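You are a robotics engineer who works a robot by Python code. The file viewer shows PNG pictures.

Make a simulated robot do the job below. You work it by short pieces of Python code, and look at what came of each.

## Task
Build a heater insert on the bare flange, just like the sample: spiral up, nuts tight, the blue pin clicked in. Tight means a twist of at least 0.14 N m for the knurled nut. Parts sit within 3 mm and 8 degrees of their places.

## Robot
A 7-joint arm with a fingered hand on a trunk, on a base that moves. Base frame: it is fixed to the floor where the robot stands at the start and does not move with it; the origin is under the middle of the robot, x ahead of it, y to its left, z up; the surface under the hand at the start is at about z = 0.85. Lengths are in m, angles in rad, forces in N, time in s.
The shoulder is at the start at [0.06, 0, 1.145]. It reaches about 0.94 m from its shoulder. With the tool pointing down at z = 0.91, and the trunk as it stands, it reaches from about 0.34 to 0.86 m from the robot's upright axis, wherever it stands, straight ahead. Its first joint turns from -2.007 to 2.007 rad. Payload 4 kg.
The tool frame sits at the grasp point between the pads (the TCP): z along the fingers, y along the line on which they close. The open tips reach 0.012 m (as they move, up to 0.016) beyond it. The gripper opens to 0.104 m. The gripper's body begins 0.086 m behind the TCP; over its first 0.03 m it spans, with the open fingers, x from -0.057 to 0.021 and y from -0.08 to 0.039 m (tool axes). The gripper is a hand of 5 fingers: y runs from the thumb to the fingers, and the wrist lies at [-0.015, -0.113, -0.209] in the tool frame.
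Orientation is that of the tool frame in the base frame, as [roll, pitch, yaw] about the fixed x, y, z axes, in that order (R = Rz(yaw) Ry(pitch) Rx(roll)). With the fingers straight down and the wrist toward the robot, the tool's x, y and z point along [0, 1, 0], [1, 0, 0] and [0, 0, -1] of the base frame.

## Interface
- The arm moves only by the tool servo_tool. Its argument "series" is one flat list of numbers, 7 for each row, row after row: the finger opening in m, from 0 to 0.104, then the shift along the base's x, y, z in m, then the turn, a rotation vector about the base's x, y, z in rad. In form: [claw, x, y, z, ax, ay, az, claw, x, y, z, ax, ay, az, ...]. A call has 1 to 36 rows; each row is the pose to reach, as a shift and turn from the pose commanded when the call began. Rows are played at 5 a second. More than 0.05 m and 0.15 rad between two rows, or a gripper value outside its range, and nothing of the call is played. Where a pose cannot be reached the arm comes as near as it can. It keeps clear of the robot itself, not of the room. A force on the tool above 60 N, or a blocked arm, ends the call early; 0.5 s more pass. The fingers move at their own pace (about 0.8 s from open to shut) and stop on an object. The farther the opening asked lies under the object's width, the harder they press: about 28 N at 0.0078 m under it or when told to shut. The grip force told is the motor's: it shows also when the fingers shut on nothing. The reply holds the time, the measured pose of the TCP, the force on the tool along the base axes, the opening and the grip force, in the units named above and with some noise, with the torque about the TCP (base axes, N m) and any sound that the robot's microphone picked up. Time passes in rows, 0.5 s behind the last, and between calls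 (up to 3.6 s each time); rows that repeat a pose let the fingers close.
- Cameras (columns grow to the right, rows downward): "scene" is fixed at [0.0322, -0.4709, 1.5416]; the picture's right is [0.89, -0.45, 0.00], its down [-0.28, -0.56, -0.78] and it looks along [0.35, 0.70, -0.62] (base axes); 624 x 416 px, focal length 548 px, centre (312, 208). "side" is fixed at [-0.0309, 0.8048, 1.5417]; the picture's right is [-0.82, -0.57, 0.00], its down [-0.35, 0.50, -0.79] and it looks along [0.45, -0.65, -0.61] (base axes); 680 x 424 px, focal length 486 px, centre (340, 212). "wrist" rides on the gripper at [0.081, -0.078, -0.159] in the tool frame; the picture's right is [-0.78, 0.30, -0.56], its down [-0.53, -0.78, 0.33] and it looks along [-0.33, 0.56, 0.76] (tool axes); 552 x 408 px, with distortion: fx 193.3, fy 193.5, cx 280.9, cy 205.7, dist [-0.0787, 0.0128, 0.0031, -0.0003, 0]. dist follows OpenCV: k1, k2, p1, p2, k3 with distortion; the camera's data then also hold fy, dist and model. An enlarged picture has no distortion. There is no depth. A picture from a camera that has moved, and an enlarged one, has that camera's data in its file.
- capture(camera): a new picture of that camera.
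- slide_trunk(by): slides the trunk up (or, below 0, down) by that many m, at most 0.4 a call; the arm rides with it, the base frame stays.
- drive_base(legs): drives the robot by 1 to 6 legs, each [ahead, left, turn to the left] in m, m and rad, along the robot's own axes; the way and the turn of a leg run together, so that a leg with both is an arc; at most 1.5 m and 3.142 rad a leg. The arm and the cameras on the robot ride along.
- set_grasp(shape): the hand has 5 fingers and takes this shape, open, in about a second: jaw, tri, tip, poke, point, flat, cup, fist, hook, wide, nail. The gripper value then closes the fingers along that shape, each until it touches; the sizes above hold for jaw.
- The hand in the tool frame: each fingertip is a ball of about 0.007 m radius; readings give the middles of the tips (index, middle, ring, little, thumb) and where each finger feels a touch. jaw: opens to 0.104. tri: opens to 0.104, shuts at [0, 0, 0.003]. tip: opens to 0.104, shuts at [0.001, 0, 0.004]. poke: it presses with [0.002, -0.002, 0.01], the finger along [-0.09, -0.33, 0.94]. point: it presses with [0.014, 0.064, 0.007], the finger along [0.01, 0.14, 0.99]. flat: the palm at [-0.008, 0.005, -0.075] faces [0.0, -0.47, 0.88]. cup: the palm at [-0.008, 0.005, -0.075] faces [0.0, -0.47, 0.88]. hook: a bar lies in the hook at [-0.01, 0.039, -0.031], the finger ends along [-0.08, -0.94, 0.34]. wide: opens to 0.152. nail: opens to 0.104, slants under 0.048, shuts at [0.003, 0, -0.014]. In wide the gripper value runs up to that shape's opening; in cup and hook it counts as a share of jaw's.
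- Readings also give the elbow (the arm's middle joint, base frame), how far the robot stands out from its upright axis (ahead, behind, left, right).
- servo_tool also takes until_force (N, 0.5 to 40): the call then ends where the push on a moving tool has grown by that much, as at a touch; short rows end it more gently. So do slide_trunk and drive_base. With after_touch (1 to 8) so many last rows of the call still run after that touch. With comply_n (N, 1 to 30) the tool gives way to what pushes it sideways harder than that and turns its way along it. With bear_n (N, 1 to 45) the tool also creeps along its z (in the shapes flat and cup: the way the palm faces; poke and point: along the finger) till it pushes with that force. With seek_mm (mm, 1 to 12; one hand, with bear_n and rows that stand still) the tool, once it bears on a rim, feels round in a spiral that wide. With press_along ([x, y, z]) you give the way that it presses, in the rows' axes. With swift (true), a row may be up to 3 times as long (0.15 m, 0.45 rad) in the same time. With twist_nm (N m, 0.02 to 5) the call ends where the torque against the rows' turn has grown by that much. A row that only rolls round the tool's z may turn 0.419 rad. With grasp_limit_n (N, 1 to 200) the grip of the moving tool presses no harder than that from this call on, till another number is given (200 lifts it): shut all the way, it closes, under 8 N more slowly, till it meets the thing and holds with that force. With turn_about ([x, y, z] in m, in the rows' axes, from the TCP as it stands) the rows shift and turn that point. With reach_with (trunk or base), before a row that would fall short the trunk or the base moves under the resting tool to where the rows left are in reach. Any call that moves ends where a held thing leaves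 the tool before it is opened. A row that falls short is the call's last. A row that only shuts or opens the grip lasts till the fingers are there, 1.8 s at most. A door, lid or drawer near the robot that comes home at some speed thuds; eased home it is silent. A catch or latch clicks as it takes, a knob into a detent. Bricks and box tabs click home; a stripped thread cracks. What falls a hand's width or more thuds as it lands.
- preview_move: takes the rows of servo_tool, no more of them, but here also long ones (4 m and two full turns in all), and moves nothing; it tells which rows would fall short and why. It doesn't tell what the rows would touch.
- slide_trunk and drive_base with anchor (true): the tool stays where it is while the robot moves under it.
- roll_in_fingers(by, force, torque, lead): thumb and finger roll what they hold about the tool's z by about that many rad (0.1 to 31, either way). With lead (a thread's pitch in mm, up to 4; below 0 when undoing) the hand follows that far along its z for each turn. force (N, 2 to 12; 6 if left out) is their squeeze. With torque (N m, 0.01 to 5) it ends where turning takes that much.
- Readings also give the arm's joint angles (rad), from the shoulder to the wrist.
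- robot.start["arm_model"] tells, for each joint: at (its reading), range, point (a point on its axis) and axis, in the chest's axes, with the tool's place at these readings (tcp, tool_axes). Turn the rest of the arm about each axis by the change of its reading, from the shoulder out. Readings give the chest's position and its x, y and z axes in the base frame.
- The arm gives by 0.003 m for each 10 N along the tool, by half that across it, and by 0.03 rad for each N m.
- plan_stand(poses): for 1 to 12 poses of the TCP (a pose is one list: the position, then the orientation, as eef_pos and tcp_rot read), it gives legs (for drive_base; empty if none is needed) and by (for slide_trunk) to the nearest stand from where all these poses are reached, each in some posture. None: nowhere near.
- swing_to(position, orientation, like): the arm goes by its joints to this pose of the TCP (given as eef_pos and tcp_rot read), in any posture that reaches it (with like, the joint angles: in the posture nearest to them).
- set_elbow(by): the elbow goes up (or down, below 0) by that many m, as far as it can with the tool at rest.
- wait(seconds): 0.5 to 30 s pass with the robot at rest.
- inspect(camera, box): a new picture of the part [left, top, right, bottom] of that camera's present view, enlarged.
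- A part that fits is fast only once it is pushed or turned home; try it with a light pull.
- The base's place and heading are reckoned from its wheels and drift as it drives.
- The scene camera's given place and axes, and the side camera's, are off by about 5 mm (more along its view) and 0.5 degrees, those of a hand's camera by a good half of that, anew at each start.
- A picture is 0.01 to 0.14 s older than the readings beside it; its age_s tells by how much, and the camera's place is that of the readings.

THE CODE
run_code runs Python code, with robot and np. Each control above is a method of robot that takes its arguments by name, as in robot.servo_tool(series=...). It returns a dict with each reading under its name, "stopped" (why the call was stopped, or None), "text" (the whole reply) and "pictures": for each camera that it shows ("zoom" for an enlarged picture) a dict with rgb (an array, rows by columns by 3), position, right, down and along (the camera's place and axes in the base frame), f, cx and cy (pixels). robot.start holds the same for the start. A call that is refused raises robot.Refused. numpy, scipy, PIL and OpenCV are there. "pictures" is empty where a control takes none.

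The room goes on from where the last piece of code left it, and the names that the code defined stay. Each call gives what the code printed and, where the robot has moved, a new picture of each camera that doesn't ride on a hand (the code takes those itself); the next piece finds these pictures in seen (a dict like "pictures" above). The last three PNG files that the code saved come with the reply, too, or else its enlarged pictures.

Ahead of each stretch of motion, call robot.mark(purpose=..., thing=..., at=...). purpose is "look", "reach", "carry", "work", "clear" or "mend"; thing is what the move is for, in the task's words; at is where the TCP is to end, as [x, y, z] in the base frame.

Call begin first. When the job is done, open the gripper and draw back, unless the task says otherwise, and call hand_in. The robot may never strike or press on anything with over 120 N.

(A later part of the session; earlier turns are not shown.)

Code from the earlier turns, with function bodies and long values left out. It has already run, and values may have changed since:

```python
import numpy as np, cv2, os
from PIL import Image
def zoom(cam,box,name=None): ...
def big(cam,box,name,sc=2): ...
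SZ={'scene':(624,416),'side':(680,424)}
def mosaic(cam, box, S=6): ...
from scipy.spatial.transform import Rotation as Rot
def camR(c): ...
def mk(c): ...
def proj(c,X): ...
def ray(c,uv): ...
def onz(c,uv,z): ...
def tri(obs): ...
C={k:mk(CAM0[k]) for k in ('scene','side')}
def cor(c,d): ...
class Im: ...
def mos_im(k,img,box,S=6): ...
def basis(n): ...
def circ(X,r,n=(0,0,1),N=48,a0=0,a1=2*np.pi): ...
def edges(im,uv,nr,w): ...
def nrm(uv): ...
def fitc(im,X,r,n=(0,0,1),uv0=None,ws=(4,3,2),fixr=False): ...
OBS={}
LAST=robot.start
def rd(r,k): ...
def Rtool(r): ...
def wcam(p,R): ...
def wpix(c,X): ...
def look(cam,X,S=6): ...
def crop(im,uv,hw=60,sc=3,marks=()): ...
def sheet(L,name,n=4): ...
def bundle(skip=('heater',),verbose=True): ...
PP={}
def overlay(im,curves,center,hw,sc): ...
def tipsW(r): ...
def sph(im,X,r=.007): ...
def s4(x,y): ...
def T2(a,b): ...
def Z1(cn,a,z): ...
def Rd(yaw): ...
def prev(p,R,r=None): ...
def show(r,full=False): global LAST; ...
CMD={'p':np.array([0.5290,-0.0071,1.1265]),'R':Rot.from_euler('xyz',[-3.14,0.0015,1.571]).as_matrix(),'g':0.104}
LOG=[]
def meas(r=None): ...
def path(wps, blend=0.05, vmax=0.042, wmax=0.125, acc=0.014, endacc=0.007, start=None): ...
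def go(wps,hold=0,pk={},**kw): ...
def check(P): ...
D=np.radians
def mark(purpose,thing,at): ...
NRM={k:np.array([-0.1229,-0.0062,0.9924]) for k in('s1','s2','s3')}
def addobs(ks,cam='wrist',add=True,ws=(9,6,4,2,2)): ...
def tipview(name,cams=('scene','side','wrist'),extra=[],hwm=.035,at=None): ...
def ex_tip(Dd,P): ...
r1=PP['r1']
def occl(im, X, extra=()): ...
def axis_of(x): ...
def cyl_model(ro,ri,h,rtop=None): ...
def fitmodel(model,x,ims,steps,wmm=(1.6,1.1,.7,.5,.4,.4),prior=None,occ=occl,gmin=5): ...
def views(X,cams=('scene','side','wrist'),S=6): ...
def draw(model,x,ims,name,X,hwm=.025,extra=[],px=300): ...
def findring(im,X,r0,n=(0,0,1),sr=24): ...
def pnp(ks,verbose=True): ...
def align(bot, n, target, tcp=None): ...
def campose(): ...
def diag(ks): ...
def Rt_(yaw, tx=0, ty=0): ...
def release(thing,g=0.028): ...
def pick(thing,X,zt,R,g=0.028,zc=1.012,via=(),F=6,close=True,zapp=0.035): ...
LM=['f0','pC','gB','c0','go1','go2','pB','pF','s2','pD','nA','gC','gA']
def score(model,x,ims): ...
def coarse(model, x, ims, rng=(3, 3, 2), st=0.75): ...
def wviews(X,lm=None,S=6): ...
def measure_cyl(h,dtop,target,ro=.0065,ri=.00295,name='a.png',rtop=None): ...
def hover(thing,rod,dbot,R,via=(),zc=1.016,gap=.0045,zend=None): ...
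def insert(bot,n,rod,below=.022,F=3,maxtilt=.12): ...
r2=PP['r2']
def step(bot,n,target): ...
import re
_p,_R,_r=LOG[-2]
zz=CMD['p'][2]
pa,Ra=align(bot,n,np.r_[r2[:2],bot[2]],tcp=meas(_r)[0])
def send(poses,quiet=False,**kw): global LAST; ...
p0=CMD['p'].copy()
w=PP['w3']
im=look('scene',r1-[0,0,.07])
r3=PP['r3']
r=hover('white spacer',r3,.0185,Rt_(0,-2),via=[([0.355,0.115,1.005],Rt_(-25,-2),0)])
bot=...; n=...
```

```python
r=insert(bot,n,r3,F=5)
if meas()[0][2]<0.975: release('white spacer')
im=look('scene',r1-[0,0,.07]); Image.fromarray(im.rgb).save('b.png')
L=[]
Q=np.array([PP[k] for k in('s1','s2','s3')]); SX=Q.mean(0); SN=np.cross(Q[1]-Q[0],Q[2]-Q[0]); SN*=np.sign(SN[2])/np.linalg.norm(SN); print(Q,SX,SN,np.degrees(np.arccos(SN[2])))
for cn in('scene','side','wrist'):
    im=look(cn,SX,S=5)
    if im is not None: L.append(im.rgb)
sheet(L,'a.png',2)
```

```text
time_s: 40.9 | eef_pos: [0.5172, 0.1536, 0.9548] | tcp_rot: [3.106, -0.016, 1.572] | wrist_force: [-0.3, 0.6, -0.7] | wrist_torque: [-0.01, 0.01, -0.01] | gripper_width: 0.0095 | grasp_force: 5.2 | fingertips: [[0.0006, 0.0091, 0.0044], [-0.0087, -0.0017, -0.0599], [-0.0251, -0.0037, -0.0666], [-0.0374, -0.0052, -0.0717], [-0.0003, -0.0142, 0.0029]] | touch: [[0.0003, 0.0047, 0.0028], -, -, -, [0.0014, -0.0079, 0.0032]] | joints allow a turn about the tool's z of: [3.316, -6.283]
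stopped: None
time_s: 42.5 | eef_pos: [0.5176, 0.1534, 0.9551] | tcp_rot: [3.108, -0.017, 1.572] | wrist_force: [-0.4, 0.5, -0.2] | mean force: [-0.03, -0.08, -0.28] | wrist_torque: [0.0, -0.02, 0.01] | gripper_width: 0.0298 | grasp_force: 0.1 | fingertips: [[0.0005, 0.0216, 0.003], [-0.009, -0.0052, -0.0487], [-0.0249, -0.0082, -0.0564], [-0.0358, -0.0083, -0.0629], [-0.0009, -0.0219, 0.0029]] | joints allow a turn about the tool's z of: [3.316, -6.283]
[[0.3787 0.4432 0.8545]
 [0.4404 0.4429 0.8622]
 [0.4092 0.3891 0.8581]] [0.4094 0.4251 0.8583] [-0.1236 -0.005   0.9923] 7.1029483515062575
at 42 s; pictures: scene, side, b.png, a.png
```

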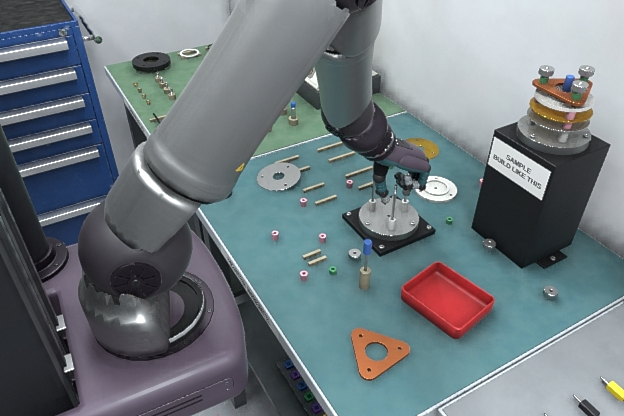

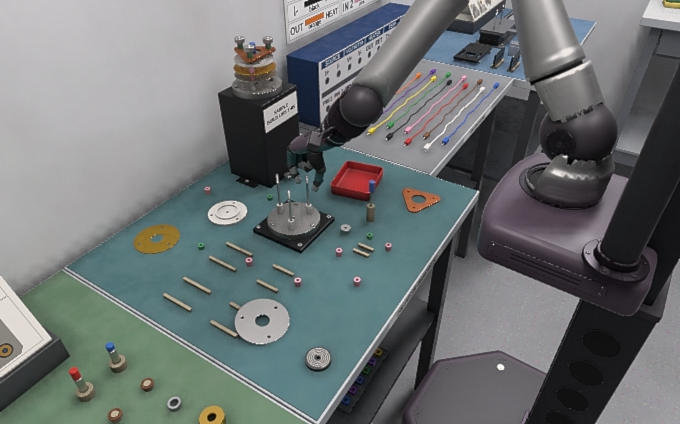

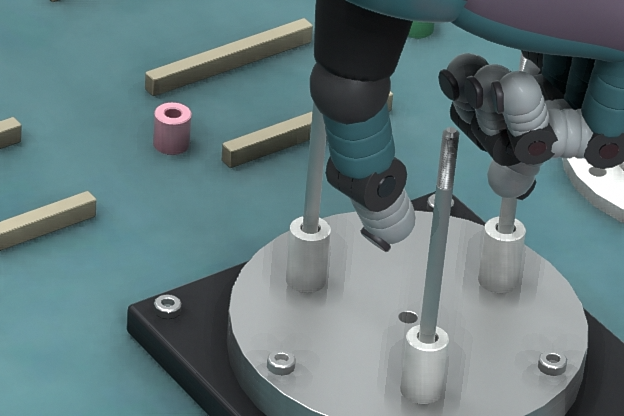

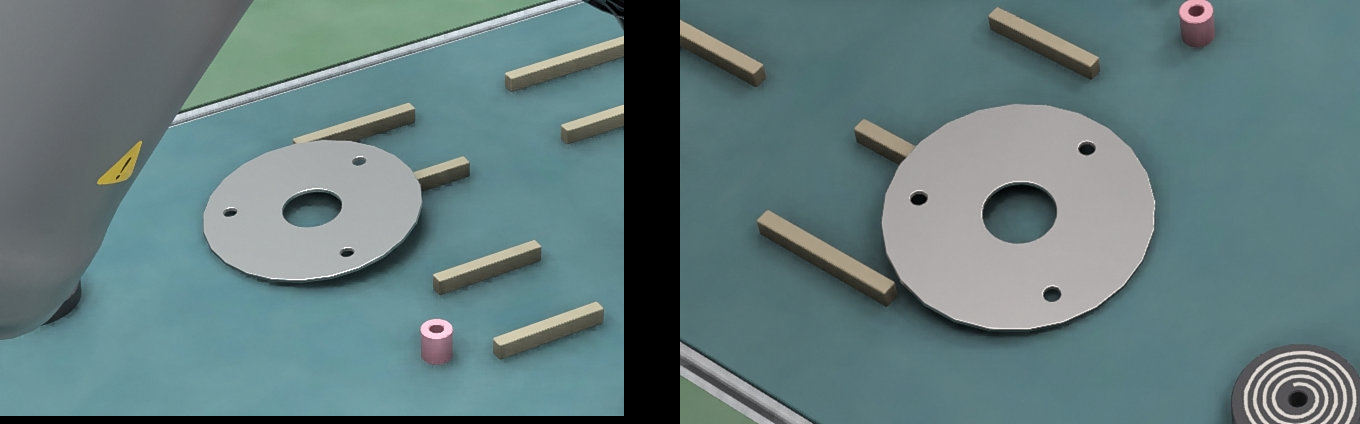

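```python
def Rn(yaw,n):
    # tool pointing along -n, its y axis at the given yaw
    z=-np.array(n)/np.linalg.norm(n); y=np.array([np.cos(D(yaw)),np.sin(D(yaw)),0]); y-=z*(y@z); y/=np.linalg.norm(y); return np.c_[np.cross(y,z),y,z]
p0=CMD['p']
for yaw in (-90,-80,-70,90):
    R=Rn(yaw,SN); tgt=SX+SN*.0035
    P=path([([p0[0],p0[1],1.012],None,.028),([.46,.30,1.012],Rn(yaw/2,[0,0,1]),.06),(tgt+[0,0,.07],R,.1),(tgt,R,.104)],blend=[.015,.05,.04])
    print(yaw,len(P),check(P))
print(robot.preview_move(series=[.03,0,0,.05,0,0,0]).keys())
```

```text
-90 20 every row is in reach
-80 18 every row is in reach
-70 17 every row is in reach
90 20 every row is in reach
dict_keys(['stopped', 'text', 'every row is in reach', 'fingertips at the last pose, as now bent (base frame)', 'pictures'])
at 42 s; pictures: scene, side
```

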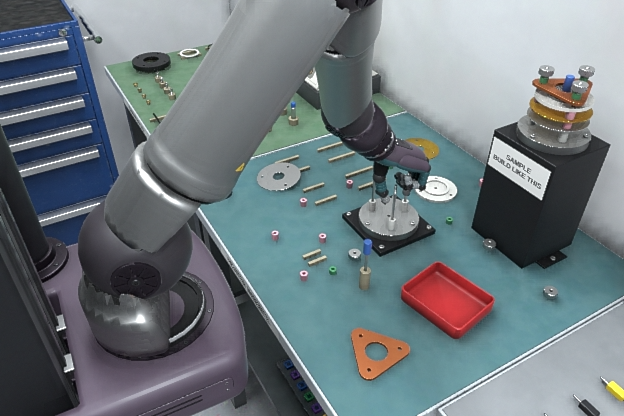

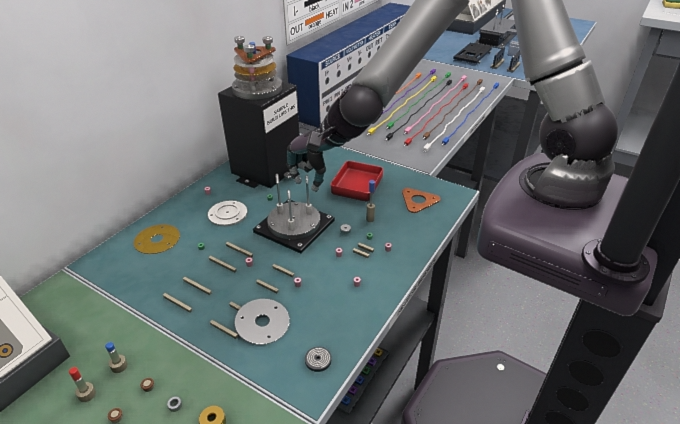

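```python
R=Rn(-85,SN); tgt=SX+SN*.0035; p0=CMD['p']
P=path([([p0[0],p0[1],1.012],None,.028),([.47,.29,1.012],Rn(-40,[0,0,1]),.07),(tgt+[0,0,.075],R,.104),(tgt+[0,0,.02],R,.104)],blend=[.015,.05,.04])
print(check(P)); mark('reach','silver plate',tgt)
r=send(P); r=show(robot.set_grasp(shape='tri'),True); CMD['g']=.104
def tipview(name,cams=('scene','side','wrist'),extra=[],hwm=.035,at=None,idx=(0,4),px=300,S=None):
    T=tipsW(LAST); X=(T[0]+T[4])/2 if at is None else at; L=[]
    for cn in cams:
        cp=C[cn]['p'] if cn!='wrist' else wcam(*meas())['p']; dist=np.linalg.norm(cp-X); f=C[cn]['f'] if cn!='wrist' else 193.3
        s_=min(6,SZ[cn][1]/(2.1*f*hwm/dist))
        im=look(cn,X,S=s_)
        if im is None: continue
        hw=im.c['f']*hwm/dist
        L.append(overlay(im,[sph(im,T[i],.0075 if i==4 else .0065) for i in idx]+extra,X,hw,px/hw))
    sheet(L,name,3)
tipview('a.png',hwm=.085,idx=(0,1,4),extra=[circ(SX,.048,SN)],px=330)
```

```text
every row is in reach
time_s: 46.7 | eef_pos: [0.41, 0.4247, 0.8817] | tcp_rot: [3.132, -0.126, 0.084] | wrist_force: [0.2, 0.1, 0.2] | wrist_torque: [0.03, 0.0, 0.01] | gripper_width: 0.0966 | grasp_force: 0.0 | fingertips: [[0.0003, 0.0588, 0.0022], [-0.0092, -0.0033, -0.0476], [-0.0253, -0.0071, -0.0546], [-0.0358, -0.0083, -0.0629], [-0.0003, -0.0587, 0.0019]] | joints allow a turn about the tool's z of: [0.698, -6.283]
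time_s: 47.7
eef_pos: [0.4093, 0.4254, 0.8806]
tcp_rot: [3.132, -0.126, 0.088]
wrist_force: [0.0, 0.3, 0.4]
wrist_torque: [0.03, -0.02, -0.04]
gripper_width: 0.1001
grasp_force: 0.1
shape: tri
fingertips: [[0.0097, 0.0588, 0.0032], [-0.008, 0.0537, 0.005], [-0.0253, -0.0071, -0.0546], [-0.0358, -0.0083, -0.0629], [-0.0003, -0.0587, 0.0019]]
joint angles: [-0.841, 1.213, 0.471, 1.004, -0.829, 1.623, 2.911]
elbow: [0.2793, 0.2448, 1.268]
trunk travel left (down, up): [-0.726, 0.264]
robot x, y, heading: [0.0024, 0.0024, -0.002]
stands out: [0.432, 0.276, 0.594, 0.276]
chest position: [0.0022, 0.0032, 1.1462]
chest axes: [[1.0, 0.0, -0.0013], [0.0, 1.0, -0.0025], [0.0013, 0.0025, 1.0]]
at 48 s; pictures: scene, side, a.png
```

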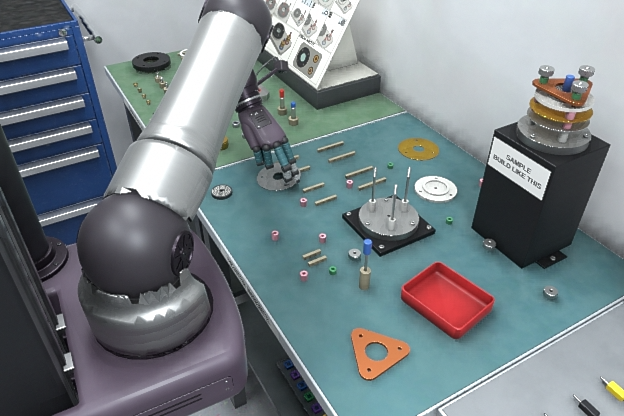

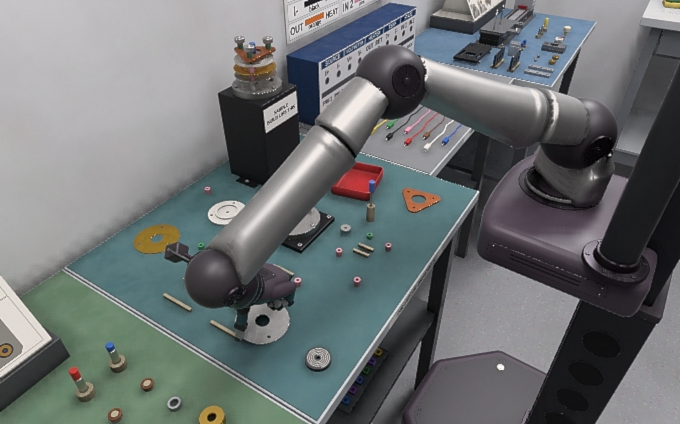

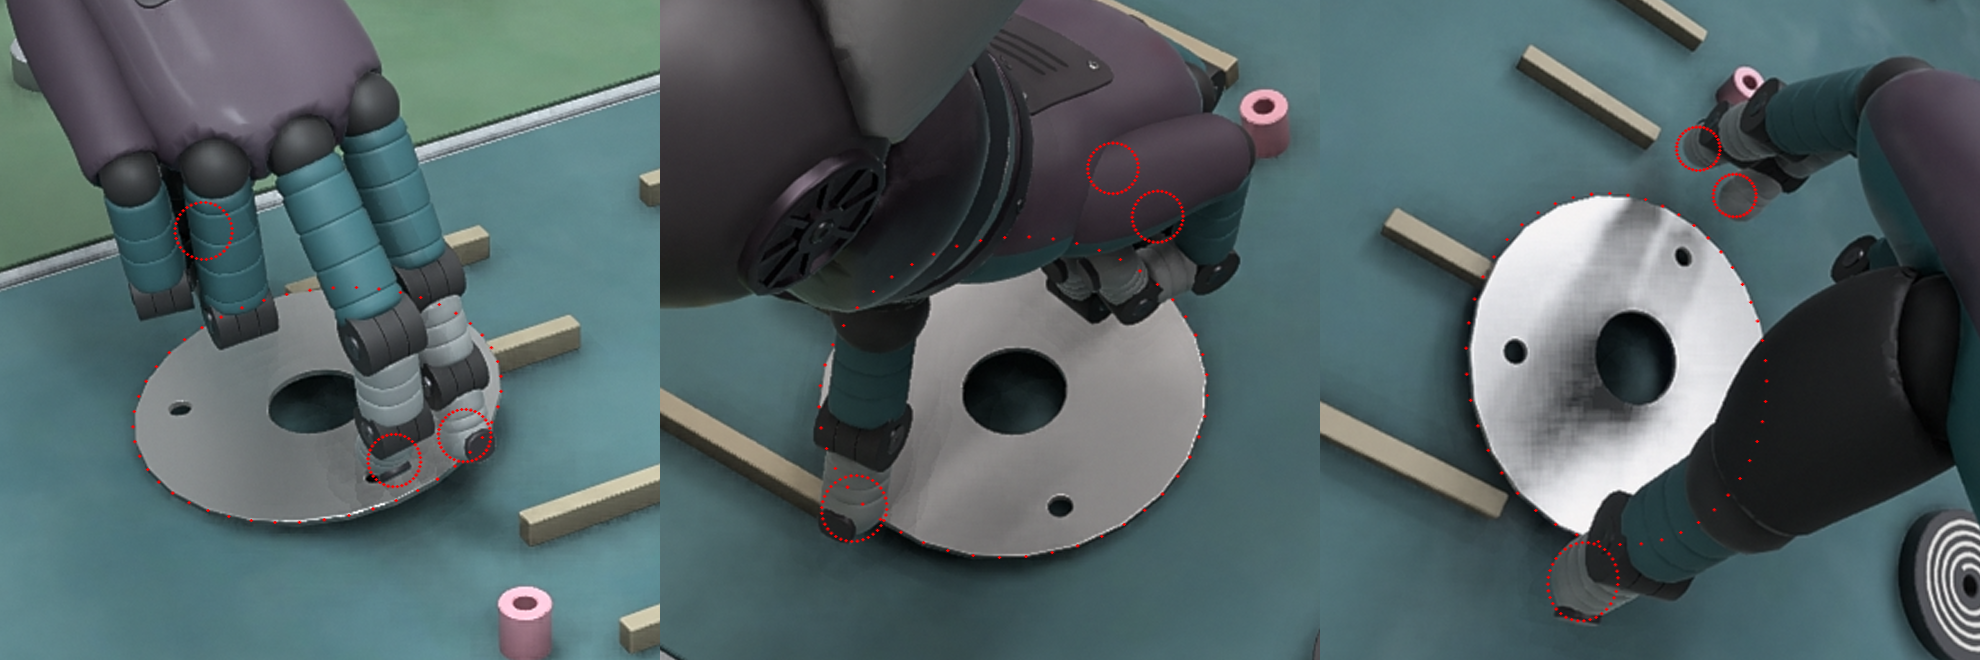

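```python
R=Rn(-85,SN)@Rot.from_rotvec([D(-1.3),0,0]).as_matrix()
tgt=np.r_[SX[:2]-SN[:2]*(-.0035),0.862]+R[:,1]*.0012-R[:,0]*.0005; p0=CMD['p']
P=[(p0+(tgt-p0)*np.array([min(1,t*2)]*2+[t]),R,.104) for t in (.25,.5,.75,.92,1)]
r=send(P,until_force=3)
tipview('a.png',hwm=.075,idx=(0,1,4),px=330)
```

```text
time_s: 49.1 | eef_pos: [0.4093, 0.4226, 0.8627] | tcp_rot: [3.111, -0.122, 0.089] | wrist_force: [0.4, -0.2, 0.3] | wrist_torque: [-0.01, 0.01, 0.01] | gripper_width: 0.1022 | grasp_force: 0.1 | fingertips: [[0.0097, 0.0588, 0.0032], [-0.0088, 0.059, 0.0031], [-0.0253, -0.0071, -0.0546], [-0.0358, -0.0083, -0.0629], [-0.0003, -0.0587, 0.0019]] | joints allow a turn about the tool's z of: [0.698, -6.283]
at 49 s; pictures: scene, side, a.png
```

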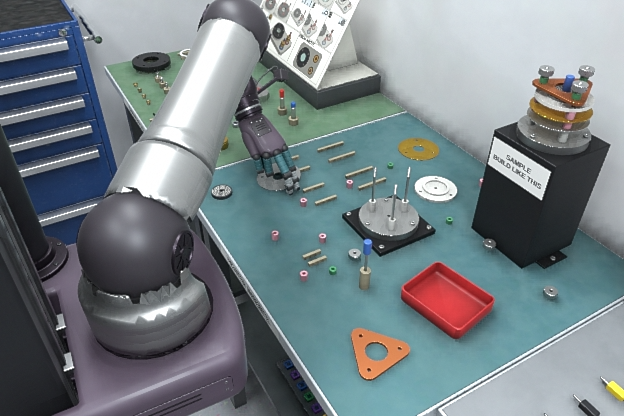

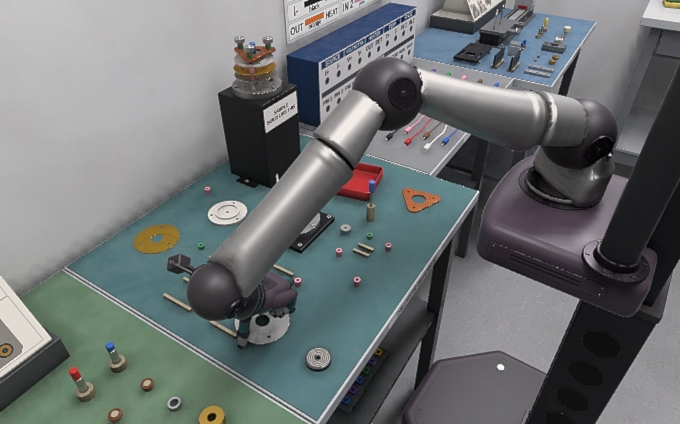

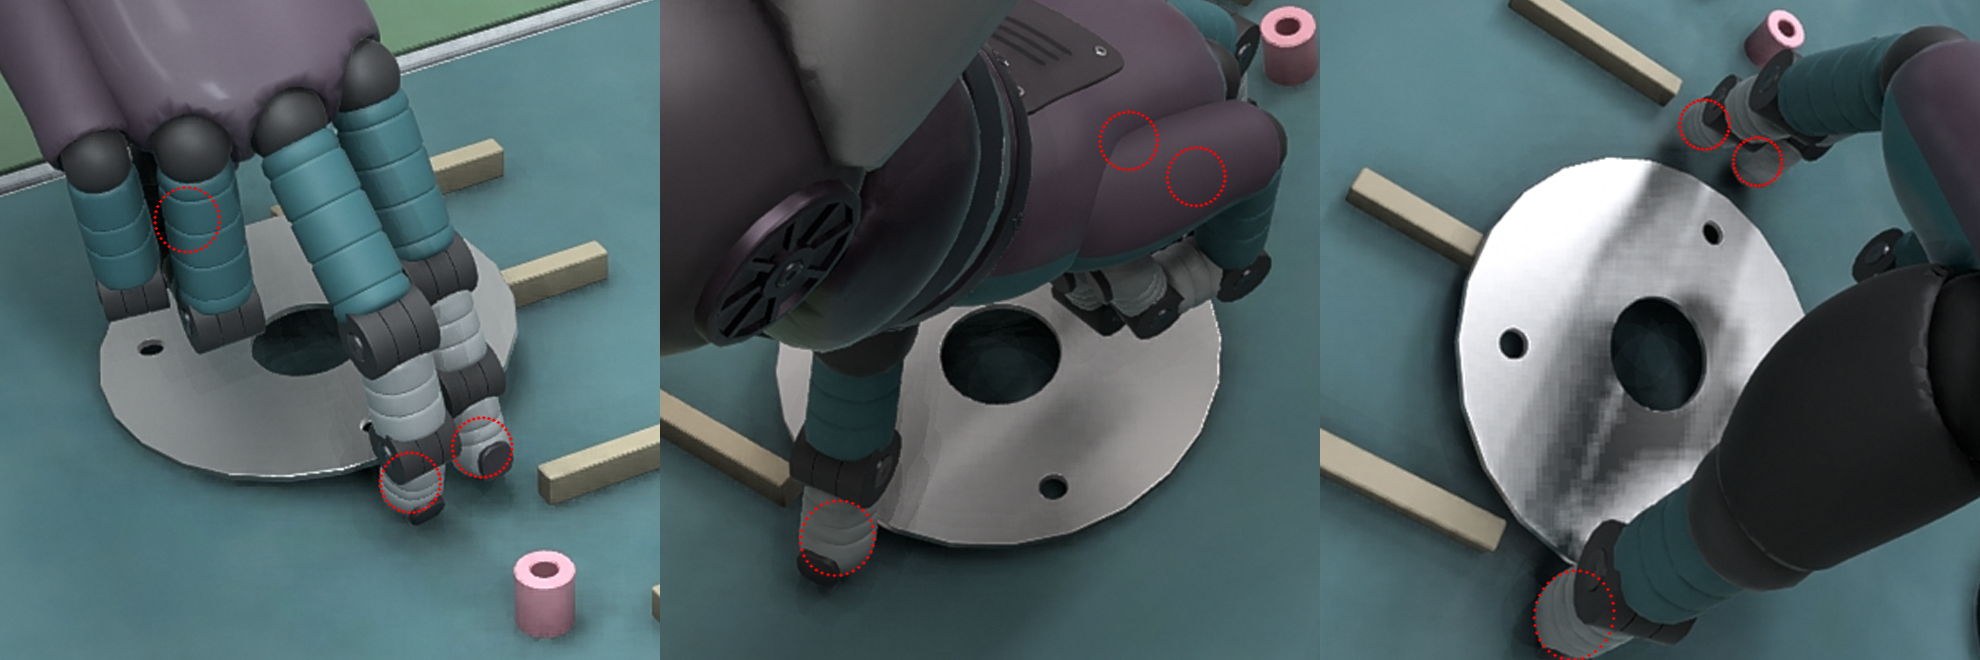

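```python
p1=CMD['p']+[0,.002,-.0027]
r=send([(p1,R,.104),(p1,R,.1),(p1,R,.075),(p1,R,.075)],grasp_limit_n=10)
tipview('a.png',hwm=.075,idx=(0,1,4),px=330)
```

```text
time_s: 50.6 | eef_pos: [0.4081, 0.4239, 0.8616] | tcp_rot: [3.109, -0.122, 0.089] | wrist_force: [0.2, -0.7, 4.5] | mean force: [0.12, 0.01, 4.3] | wrist_torque: [-0.13, 0.02, 0.02] | gripper_width: 0.0938 | grasp_force: 10.0 | fingertips: [[0.0086, 0.0505, 0.0037], [-0.0089, 0.0529, 0.0039], [-0.0248, -0.0063, -0.062], [-0.0368, -0.0067, -0.0686], [-0.0014, -0.0529, 0.0035]] | touch: [[0.0077, 0.0466, 0.0039], [-0.0104, 0.053, 0.0101], -, -, [0.0003, -0.0482, 0.0052]] | joints allow a turn about the tool's z of: [0.698, -6.283]
at 51 s; pictures: scene, side, a.png
```

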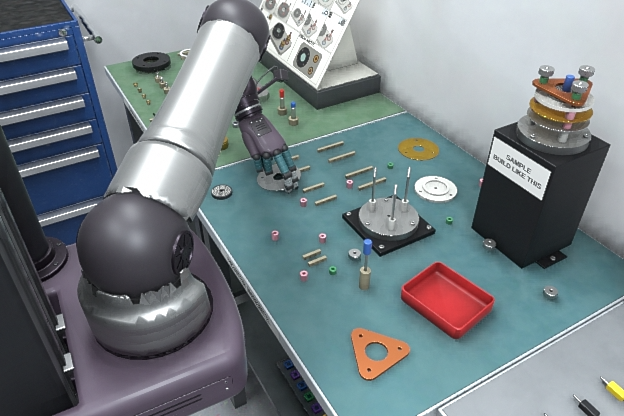

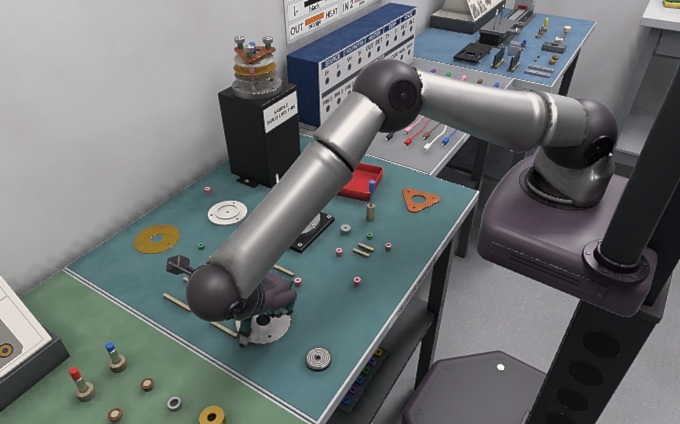

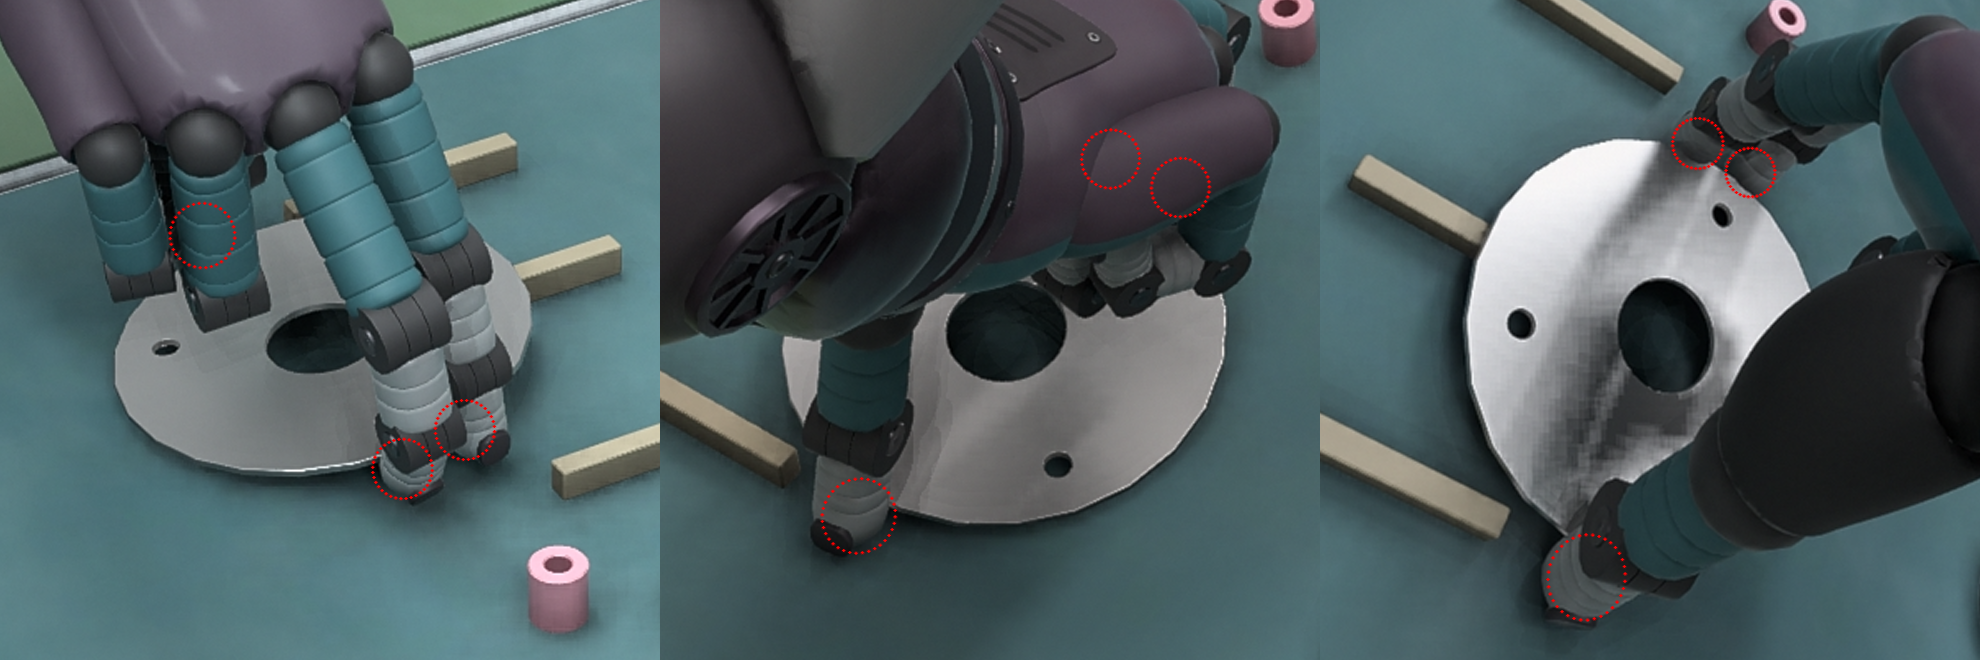

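```python
FC=np.mean([PP[k] for k in('r1','r2','r3')],0); print(FC)
mark('carry','silver plate',[FC[0],FC[1],0.93])
p1=CMD['p'].copy()
r=send([(p1+[0,0,dz],R,.075) for dz in(.003,.008,.016,.026,.036)])
def plate_model(ro,rc,rh=.003,th=.002,outer=True):
    # x: centre of the top face, tilt (2), angle of the first hole
    def f(x,im):
        X=x[:3]; n=axis_of(x); a,b,_=basis(n); Pn=[];Tn=[]
        cs=[(X,rc,36)]+[(X+.036*(np.cos(x[5]+k*2*np.pi/3)*a+np.sin(x[5]+k*2*np.pi/3)*b),rh,24) for k in range(3)]
        if outer: cs.append((X,ro,40))
        for c,r_,N in cs:
            t=np.linspace(0,2*np.pi,N,endpoint=False); Pn.append(c+r_*(np.outer(np.cos(t),a)+np.outer(np.sin(t),b))); Tn.append(-np.outer(np.sin(t),a)+np.outer(np.cos(t),b))
        return np.vstack(Pn),np.vstack(Tn)
    return f
def holes(x):
    a,b,n=basis(axis_of(x)); return np.array([x[:3]+.036*(np.cos(x[5]+k*2*np.pi/3)*a+np.sin(x[5]+k*2*np.pi/3)*b) for k in range(3)])
tipview('a.png',hwm=.075,idx=(0,1,4),px=330)
```

```text
[0.5326 0.1853 0.9766]
time_s: 52.0 | eef_pos: [0.409, 0.4251, 0.8766] | tcp_rot: [3.11, -0.122, 0.087] | wrist_force: [0.4, -0.3, -0.6] | wrist_torque: [-0.02, -0.01, -0.01] | gripper_width: 0.0725 | grasp_force: 9.9 | fingertips: [[0.0083, 0.0382, 0.0045], [-0.0089, 0.0417, 0.0045], [-0.0252, -0.0036, -0.0661], [-0.0371, -0.0055, -0.0713], [0.0005, -0.0338, 0.0041]] | joints allow a turn about the tool's z of: [0.698, -6.283] | stopped in row 5: the held thing left the tool; the commanded pose is now the measured one
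at 52 s; pictures: scene, side, a.png
```

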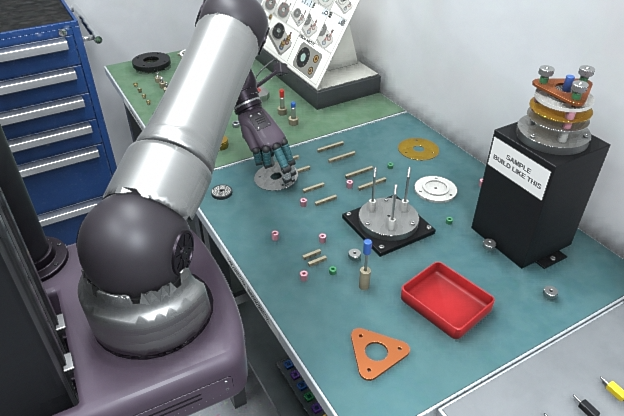

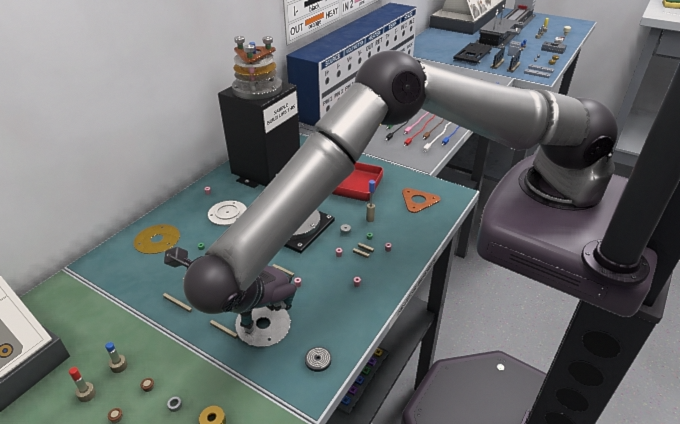

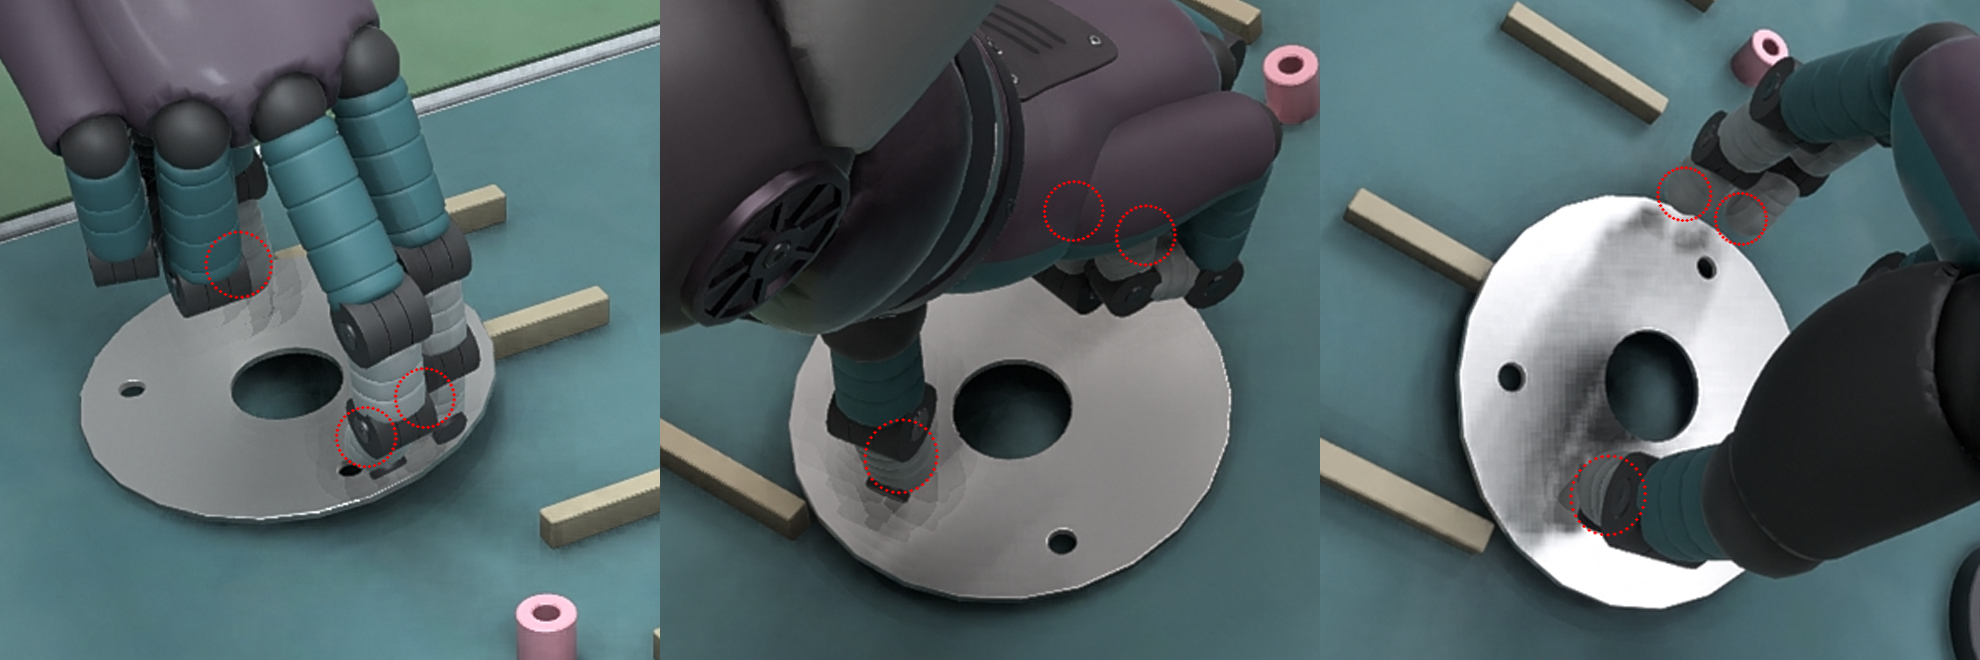

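```python
def occl(im,X,extra=()):
    pt,Rt=meas(); t=rd(LAST,'fingertips'); S=[]
    op=np.clip((t[0][1]-t[4][1])/2,0.01,0.06); k=(0.06-op)/0.05
    fing=[(4,[((0,0,0),.0078),((0,-.012*k,-.014),.0105),((0,-.022*k+.008*(1-k),-.045),.011),((0,-.04+op,-.09),.016)]),
          (0,[((0,0,0),.0068),((0,.010*k,-.013),.009),((0,.02*k-.003*(1-k),-.033),.009),((0.005,.03-op,-.08),.01)])]
    if LAST['shape'] in('tri','jaw'): fing.append((1,fing[1][1]))
    for i,segs in fing:
        for (a,ra),(b,rb) in zip(segs[:-1],segs[1:]):
            for s_ in np.linspace(0,1,7): S.append((pt+Rt@(t[i]+np.array(a)*(1-s_)+np.array(b)*s_),ra*(1-s_)+rb*s_))
    # curled fingers and palm
    for xx in ((-.009,) if LAST['shape'] in('tip','nail') else ())+(-.026,-.043):
        for yy,zz in ((-.003,-.055),(.006,-.04),(.028,-.04),(.03,-.06)): S.append((pt+Rt@np.array([xx,yy,zz-.12*abs(xx)]),.009))
    for xx in (-.042,-.02,.005):
        for yy,zz in ((.025,-.085),(0,-.097),(-.025,-.11)): S.append((pt+Rt@np.array([xx,yy,zz]),.017))
    S.append((pt+Rt@np.array([-.015,-.065,-.145]),.045)); S.append((pt+Rt@np.array([-.015,-.113,-.209]),.055))
    S+=list(extra)
    d=im.c['p']-X; ln=np.linalg.norm(d,axis=1); d=d/ln[:,None]; m=np.zeros(len(X),bool)
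    for c,rr in S:
        v=c-X; al=(v*d).sum(1); m|=(al>-.002)&(al<ln-.03)&(np.linalg.norm(v-al[:,None]*d,axis=1)<rr)
    return m
def measure_plate(x0,m,name='a.png',rng=(4,4,2),S=4.5,wrist=True,lm=None,extra=[],angs=(0,),hwm=.06):
    ims=views(x0[:3],cams=('scene','side'),S=6)
    if wrist:
        im=look('wrist',x0[:3],S=2.4)
        if im is not None:
            d,O=pnp(lm or LM,verbose=False)
            if len(O)>=4: im.c0=cor(im.c0,d); ims.append(im)
            else: print('no pnp',len(O))
    best=None
    for da in angs:
        x=np.array(x0,float); x[5]+=D(da); x=coarse(m,x,ims,rng,1.)
        x,info=fitmodel(m,x,ims,[1e-3]*3+[.025]*3,wmm=(2.5,1.8,1.2,.8,.5,.4,.4),occ=occl); sc=score(m,x,ims)
        if best is None or sc>best[0]: best=(sc,x,info)
    _,x,info=best
    print('plate',x[:3],'tilt',np.round(np.degrees(np.arctan(x[3:5])),2),'hole at',round(np.degrees(x[5]),2),info)
    draw(m,x,ims,name,x[:3],hwm=hwm,extra=extra,px=330); return x
mS=plate_model(.0477,.01305)
xs=measure_plate(np.r_[SX,SN[:2]/SN[2],D(29.9)],mS,wrist=False,angs=(-4,0,4))
```

```text
plate [0.4051 0.4283 0.8579] tilt [-6.64 -0.12] hole at 28.79 {'med': 0.08, 'n': 179, 'sd': array([0.05, 0.05, 0.05, 2.6 , 1.99, 2.19])}
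at 52 s; pictures: a.png
```

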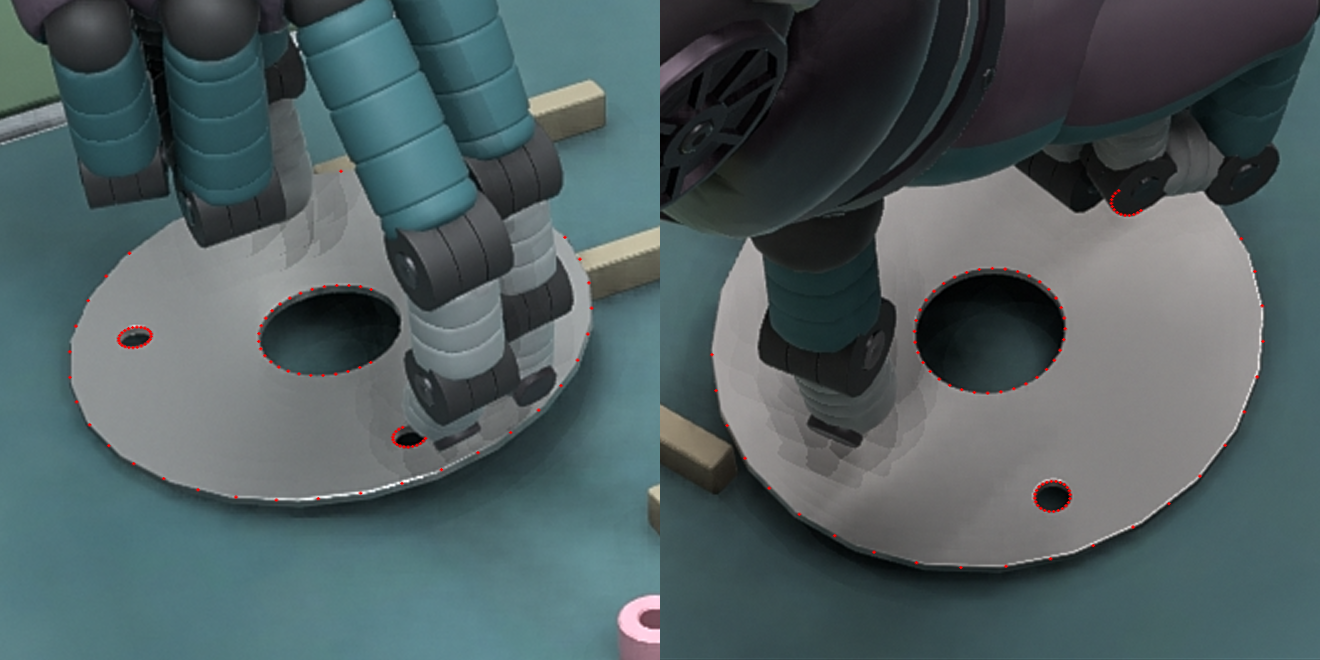

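```python
SX=xs[:3].copy(); SN=axis_of(xs)
for k,h in zip(('s2','s1','s3'),holes(xs)): PP[k]=h; NRM[k]=SN; OBS.pop(k,None)
R=Rn(-20,SN); pin_=SX+R[:,1]*.0305
mark('mend','silver plate',pin_)
P=path([(CMD['p']+[0,0,.025],None,.09),(pin_+[0,0,.032],R,.104)],blend=.02); print(len(P),check(P))
send(P,quiet=True); r=show(robot.set_grasp(shape='nail'),True); CMD['g']=.104
p1=pin_+[0,0,.018]
r=send([(CMD['p']+(p1-CMD['p'])*t,R,g) for t,g in((.3,.08),(.7,.055),(1,.045),(1,.045))])
tipview('a.png',hwm=.05,px=330)
```

```text
14 every row is in reach
time_s: 56.3
eef_pos: [0.4336, 0.4175, 0.8938]
tcp_rot: [3.039, -0.044, 1.222]
wrist_force: [0.8, 0.1, 0.8]
wrist_torque: [0.02, 0.01, -0.02]
gripper_width: 0.0952
grasp_force: 0.1
shape: nail
fingertips: [[0.0013, 0.054, 0.0041], [-0.0091, -0.0036, -0.0422], [-0.0255, -0.0078, -0.0568], [-0.0367, -0.0082, -0.0613], [-0.0005, -0.0589, 0.0022]]
joint angles: [-0.785, 0.962, 0.419, 1.541, -1.377, 1.089, 2.344]
elbow: [0.2648, 0.2031, 1.3459]
trunk travel left (down, up): [-0.726, 0.264]
robot x, y, heading: [0.0024, 0.0024, -0.002]
stands out: [0.497, 0.276, 0.5, 0.276]
chest position: [0.0021, 0.0028, 1.1465]
chest axes: [[1.0, 0.0, -0.0012], [0.0, 1.0, -0.0022], [0.0012, 0.0022, 1.0]]
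time_s: 57.8 | eef_pos: [0.4339, 0.4175, 0.8795] | tcp_rot: [3.039, -0.044, 1.222] | wrist_force: [-0.5, 0.2, -0.8] | wrist_torque: [0.03, 0.0, 0.02] | gripper_width: 0.0462 | grasp_force: 0.3 | fingertips: [[0.0011, 0.0296, -0.0135], [-0.0078, -0.0036, -0.0466], [-0.0255, -0.0078, -0.0568], [-0.0367, -0.0082, -0.0613], [0.001, -0.0312, -0.0128]] | joints allow a turn about the tool's z of: [1.745, -6.283]
at 58 s; pictures: scene, side, a.png
```

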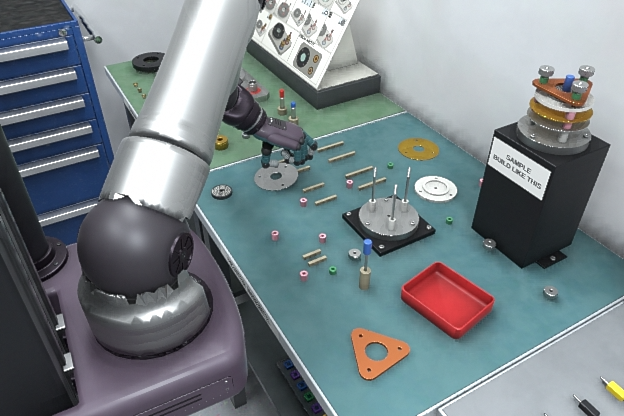

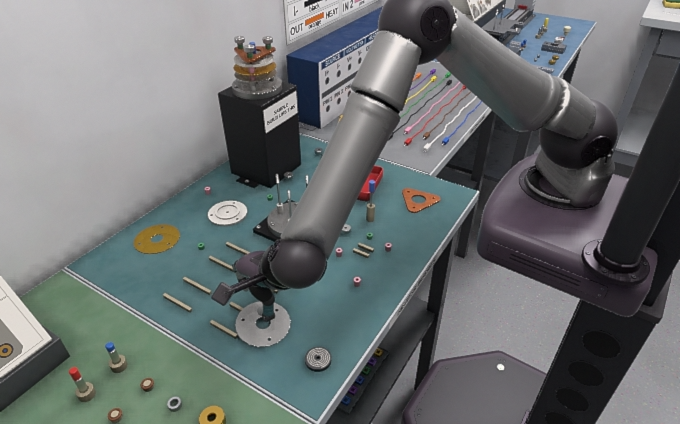

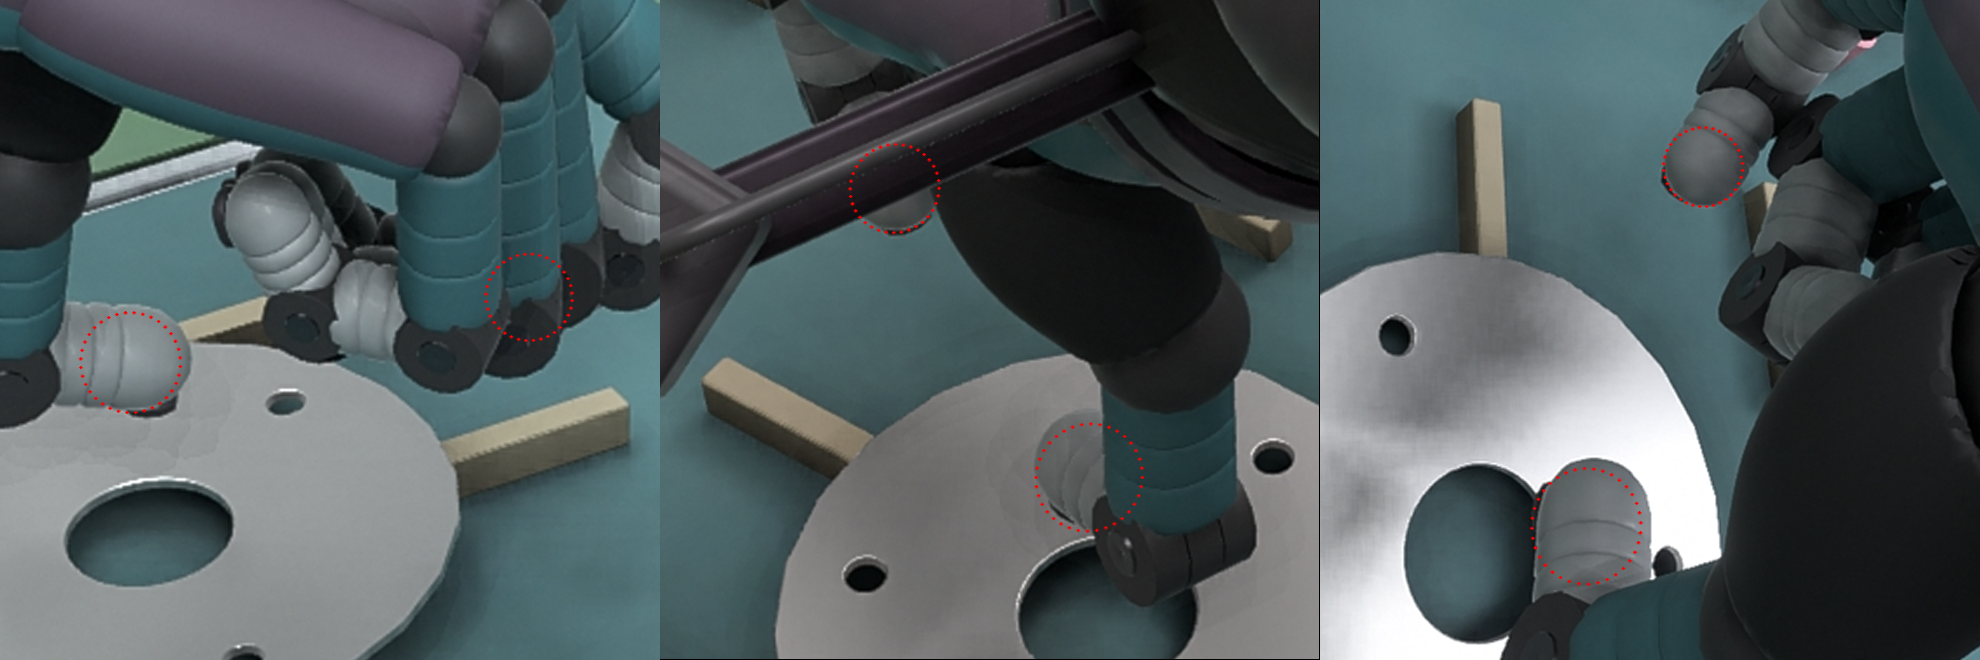

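```python
T=tipsW(LAST); pt,Rt=meas(); L=[]
def grid(im,X0,hwm,px=330):
    hw=im.c['f']*hwm/np.linalg.norm(im.c['p']-X0); o=crop(im,proj(im.c,X0),hw,px/hw); u0=proj(im.c,X0)
    for y in range(-20,21,5):
        for z in range(-10,16,5):
            q=(proj(im.c,X0+Rt@np.array([0,y,z])*1e-3)-u0+hw)*px/hw
            cv2.circle(o,(int(q[0]),int(q[1])),4 if (y,z)==(0,0) else 2,(255,0,0) if z==0 or y==0 else (255,255,0),-1)
    return o
for i in (4,0):
    for cn in ('scene','side','wrist'):
        L.append(grid(look(cn,T[i]),T[i],.028))
sheet(L,'a.png',3)
```

```text
at 58 s; pictures: a.png
```

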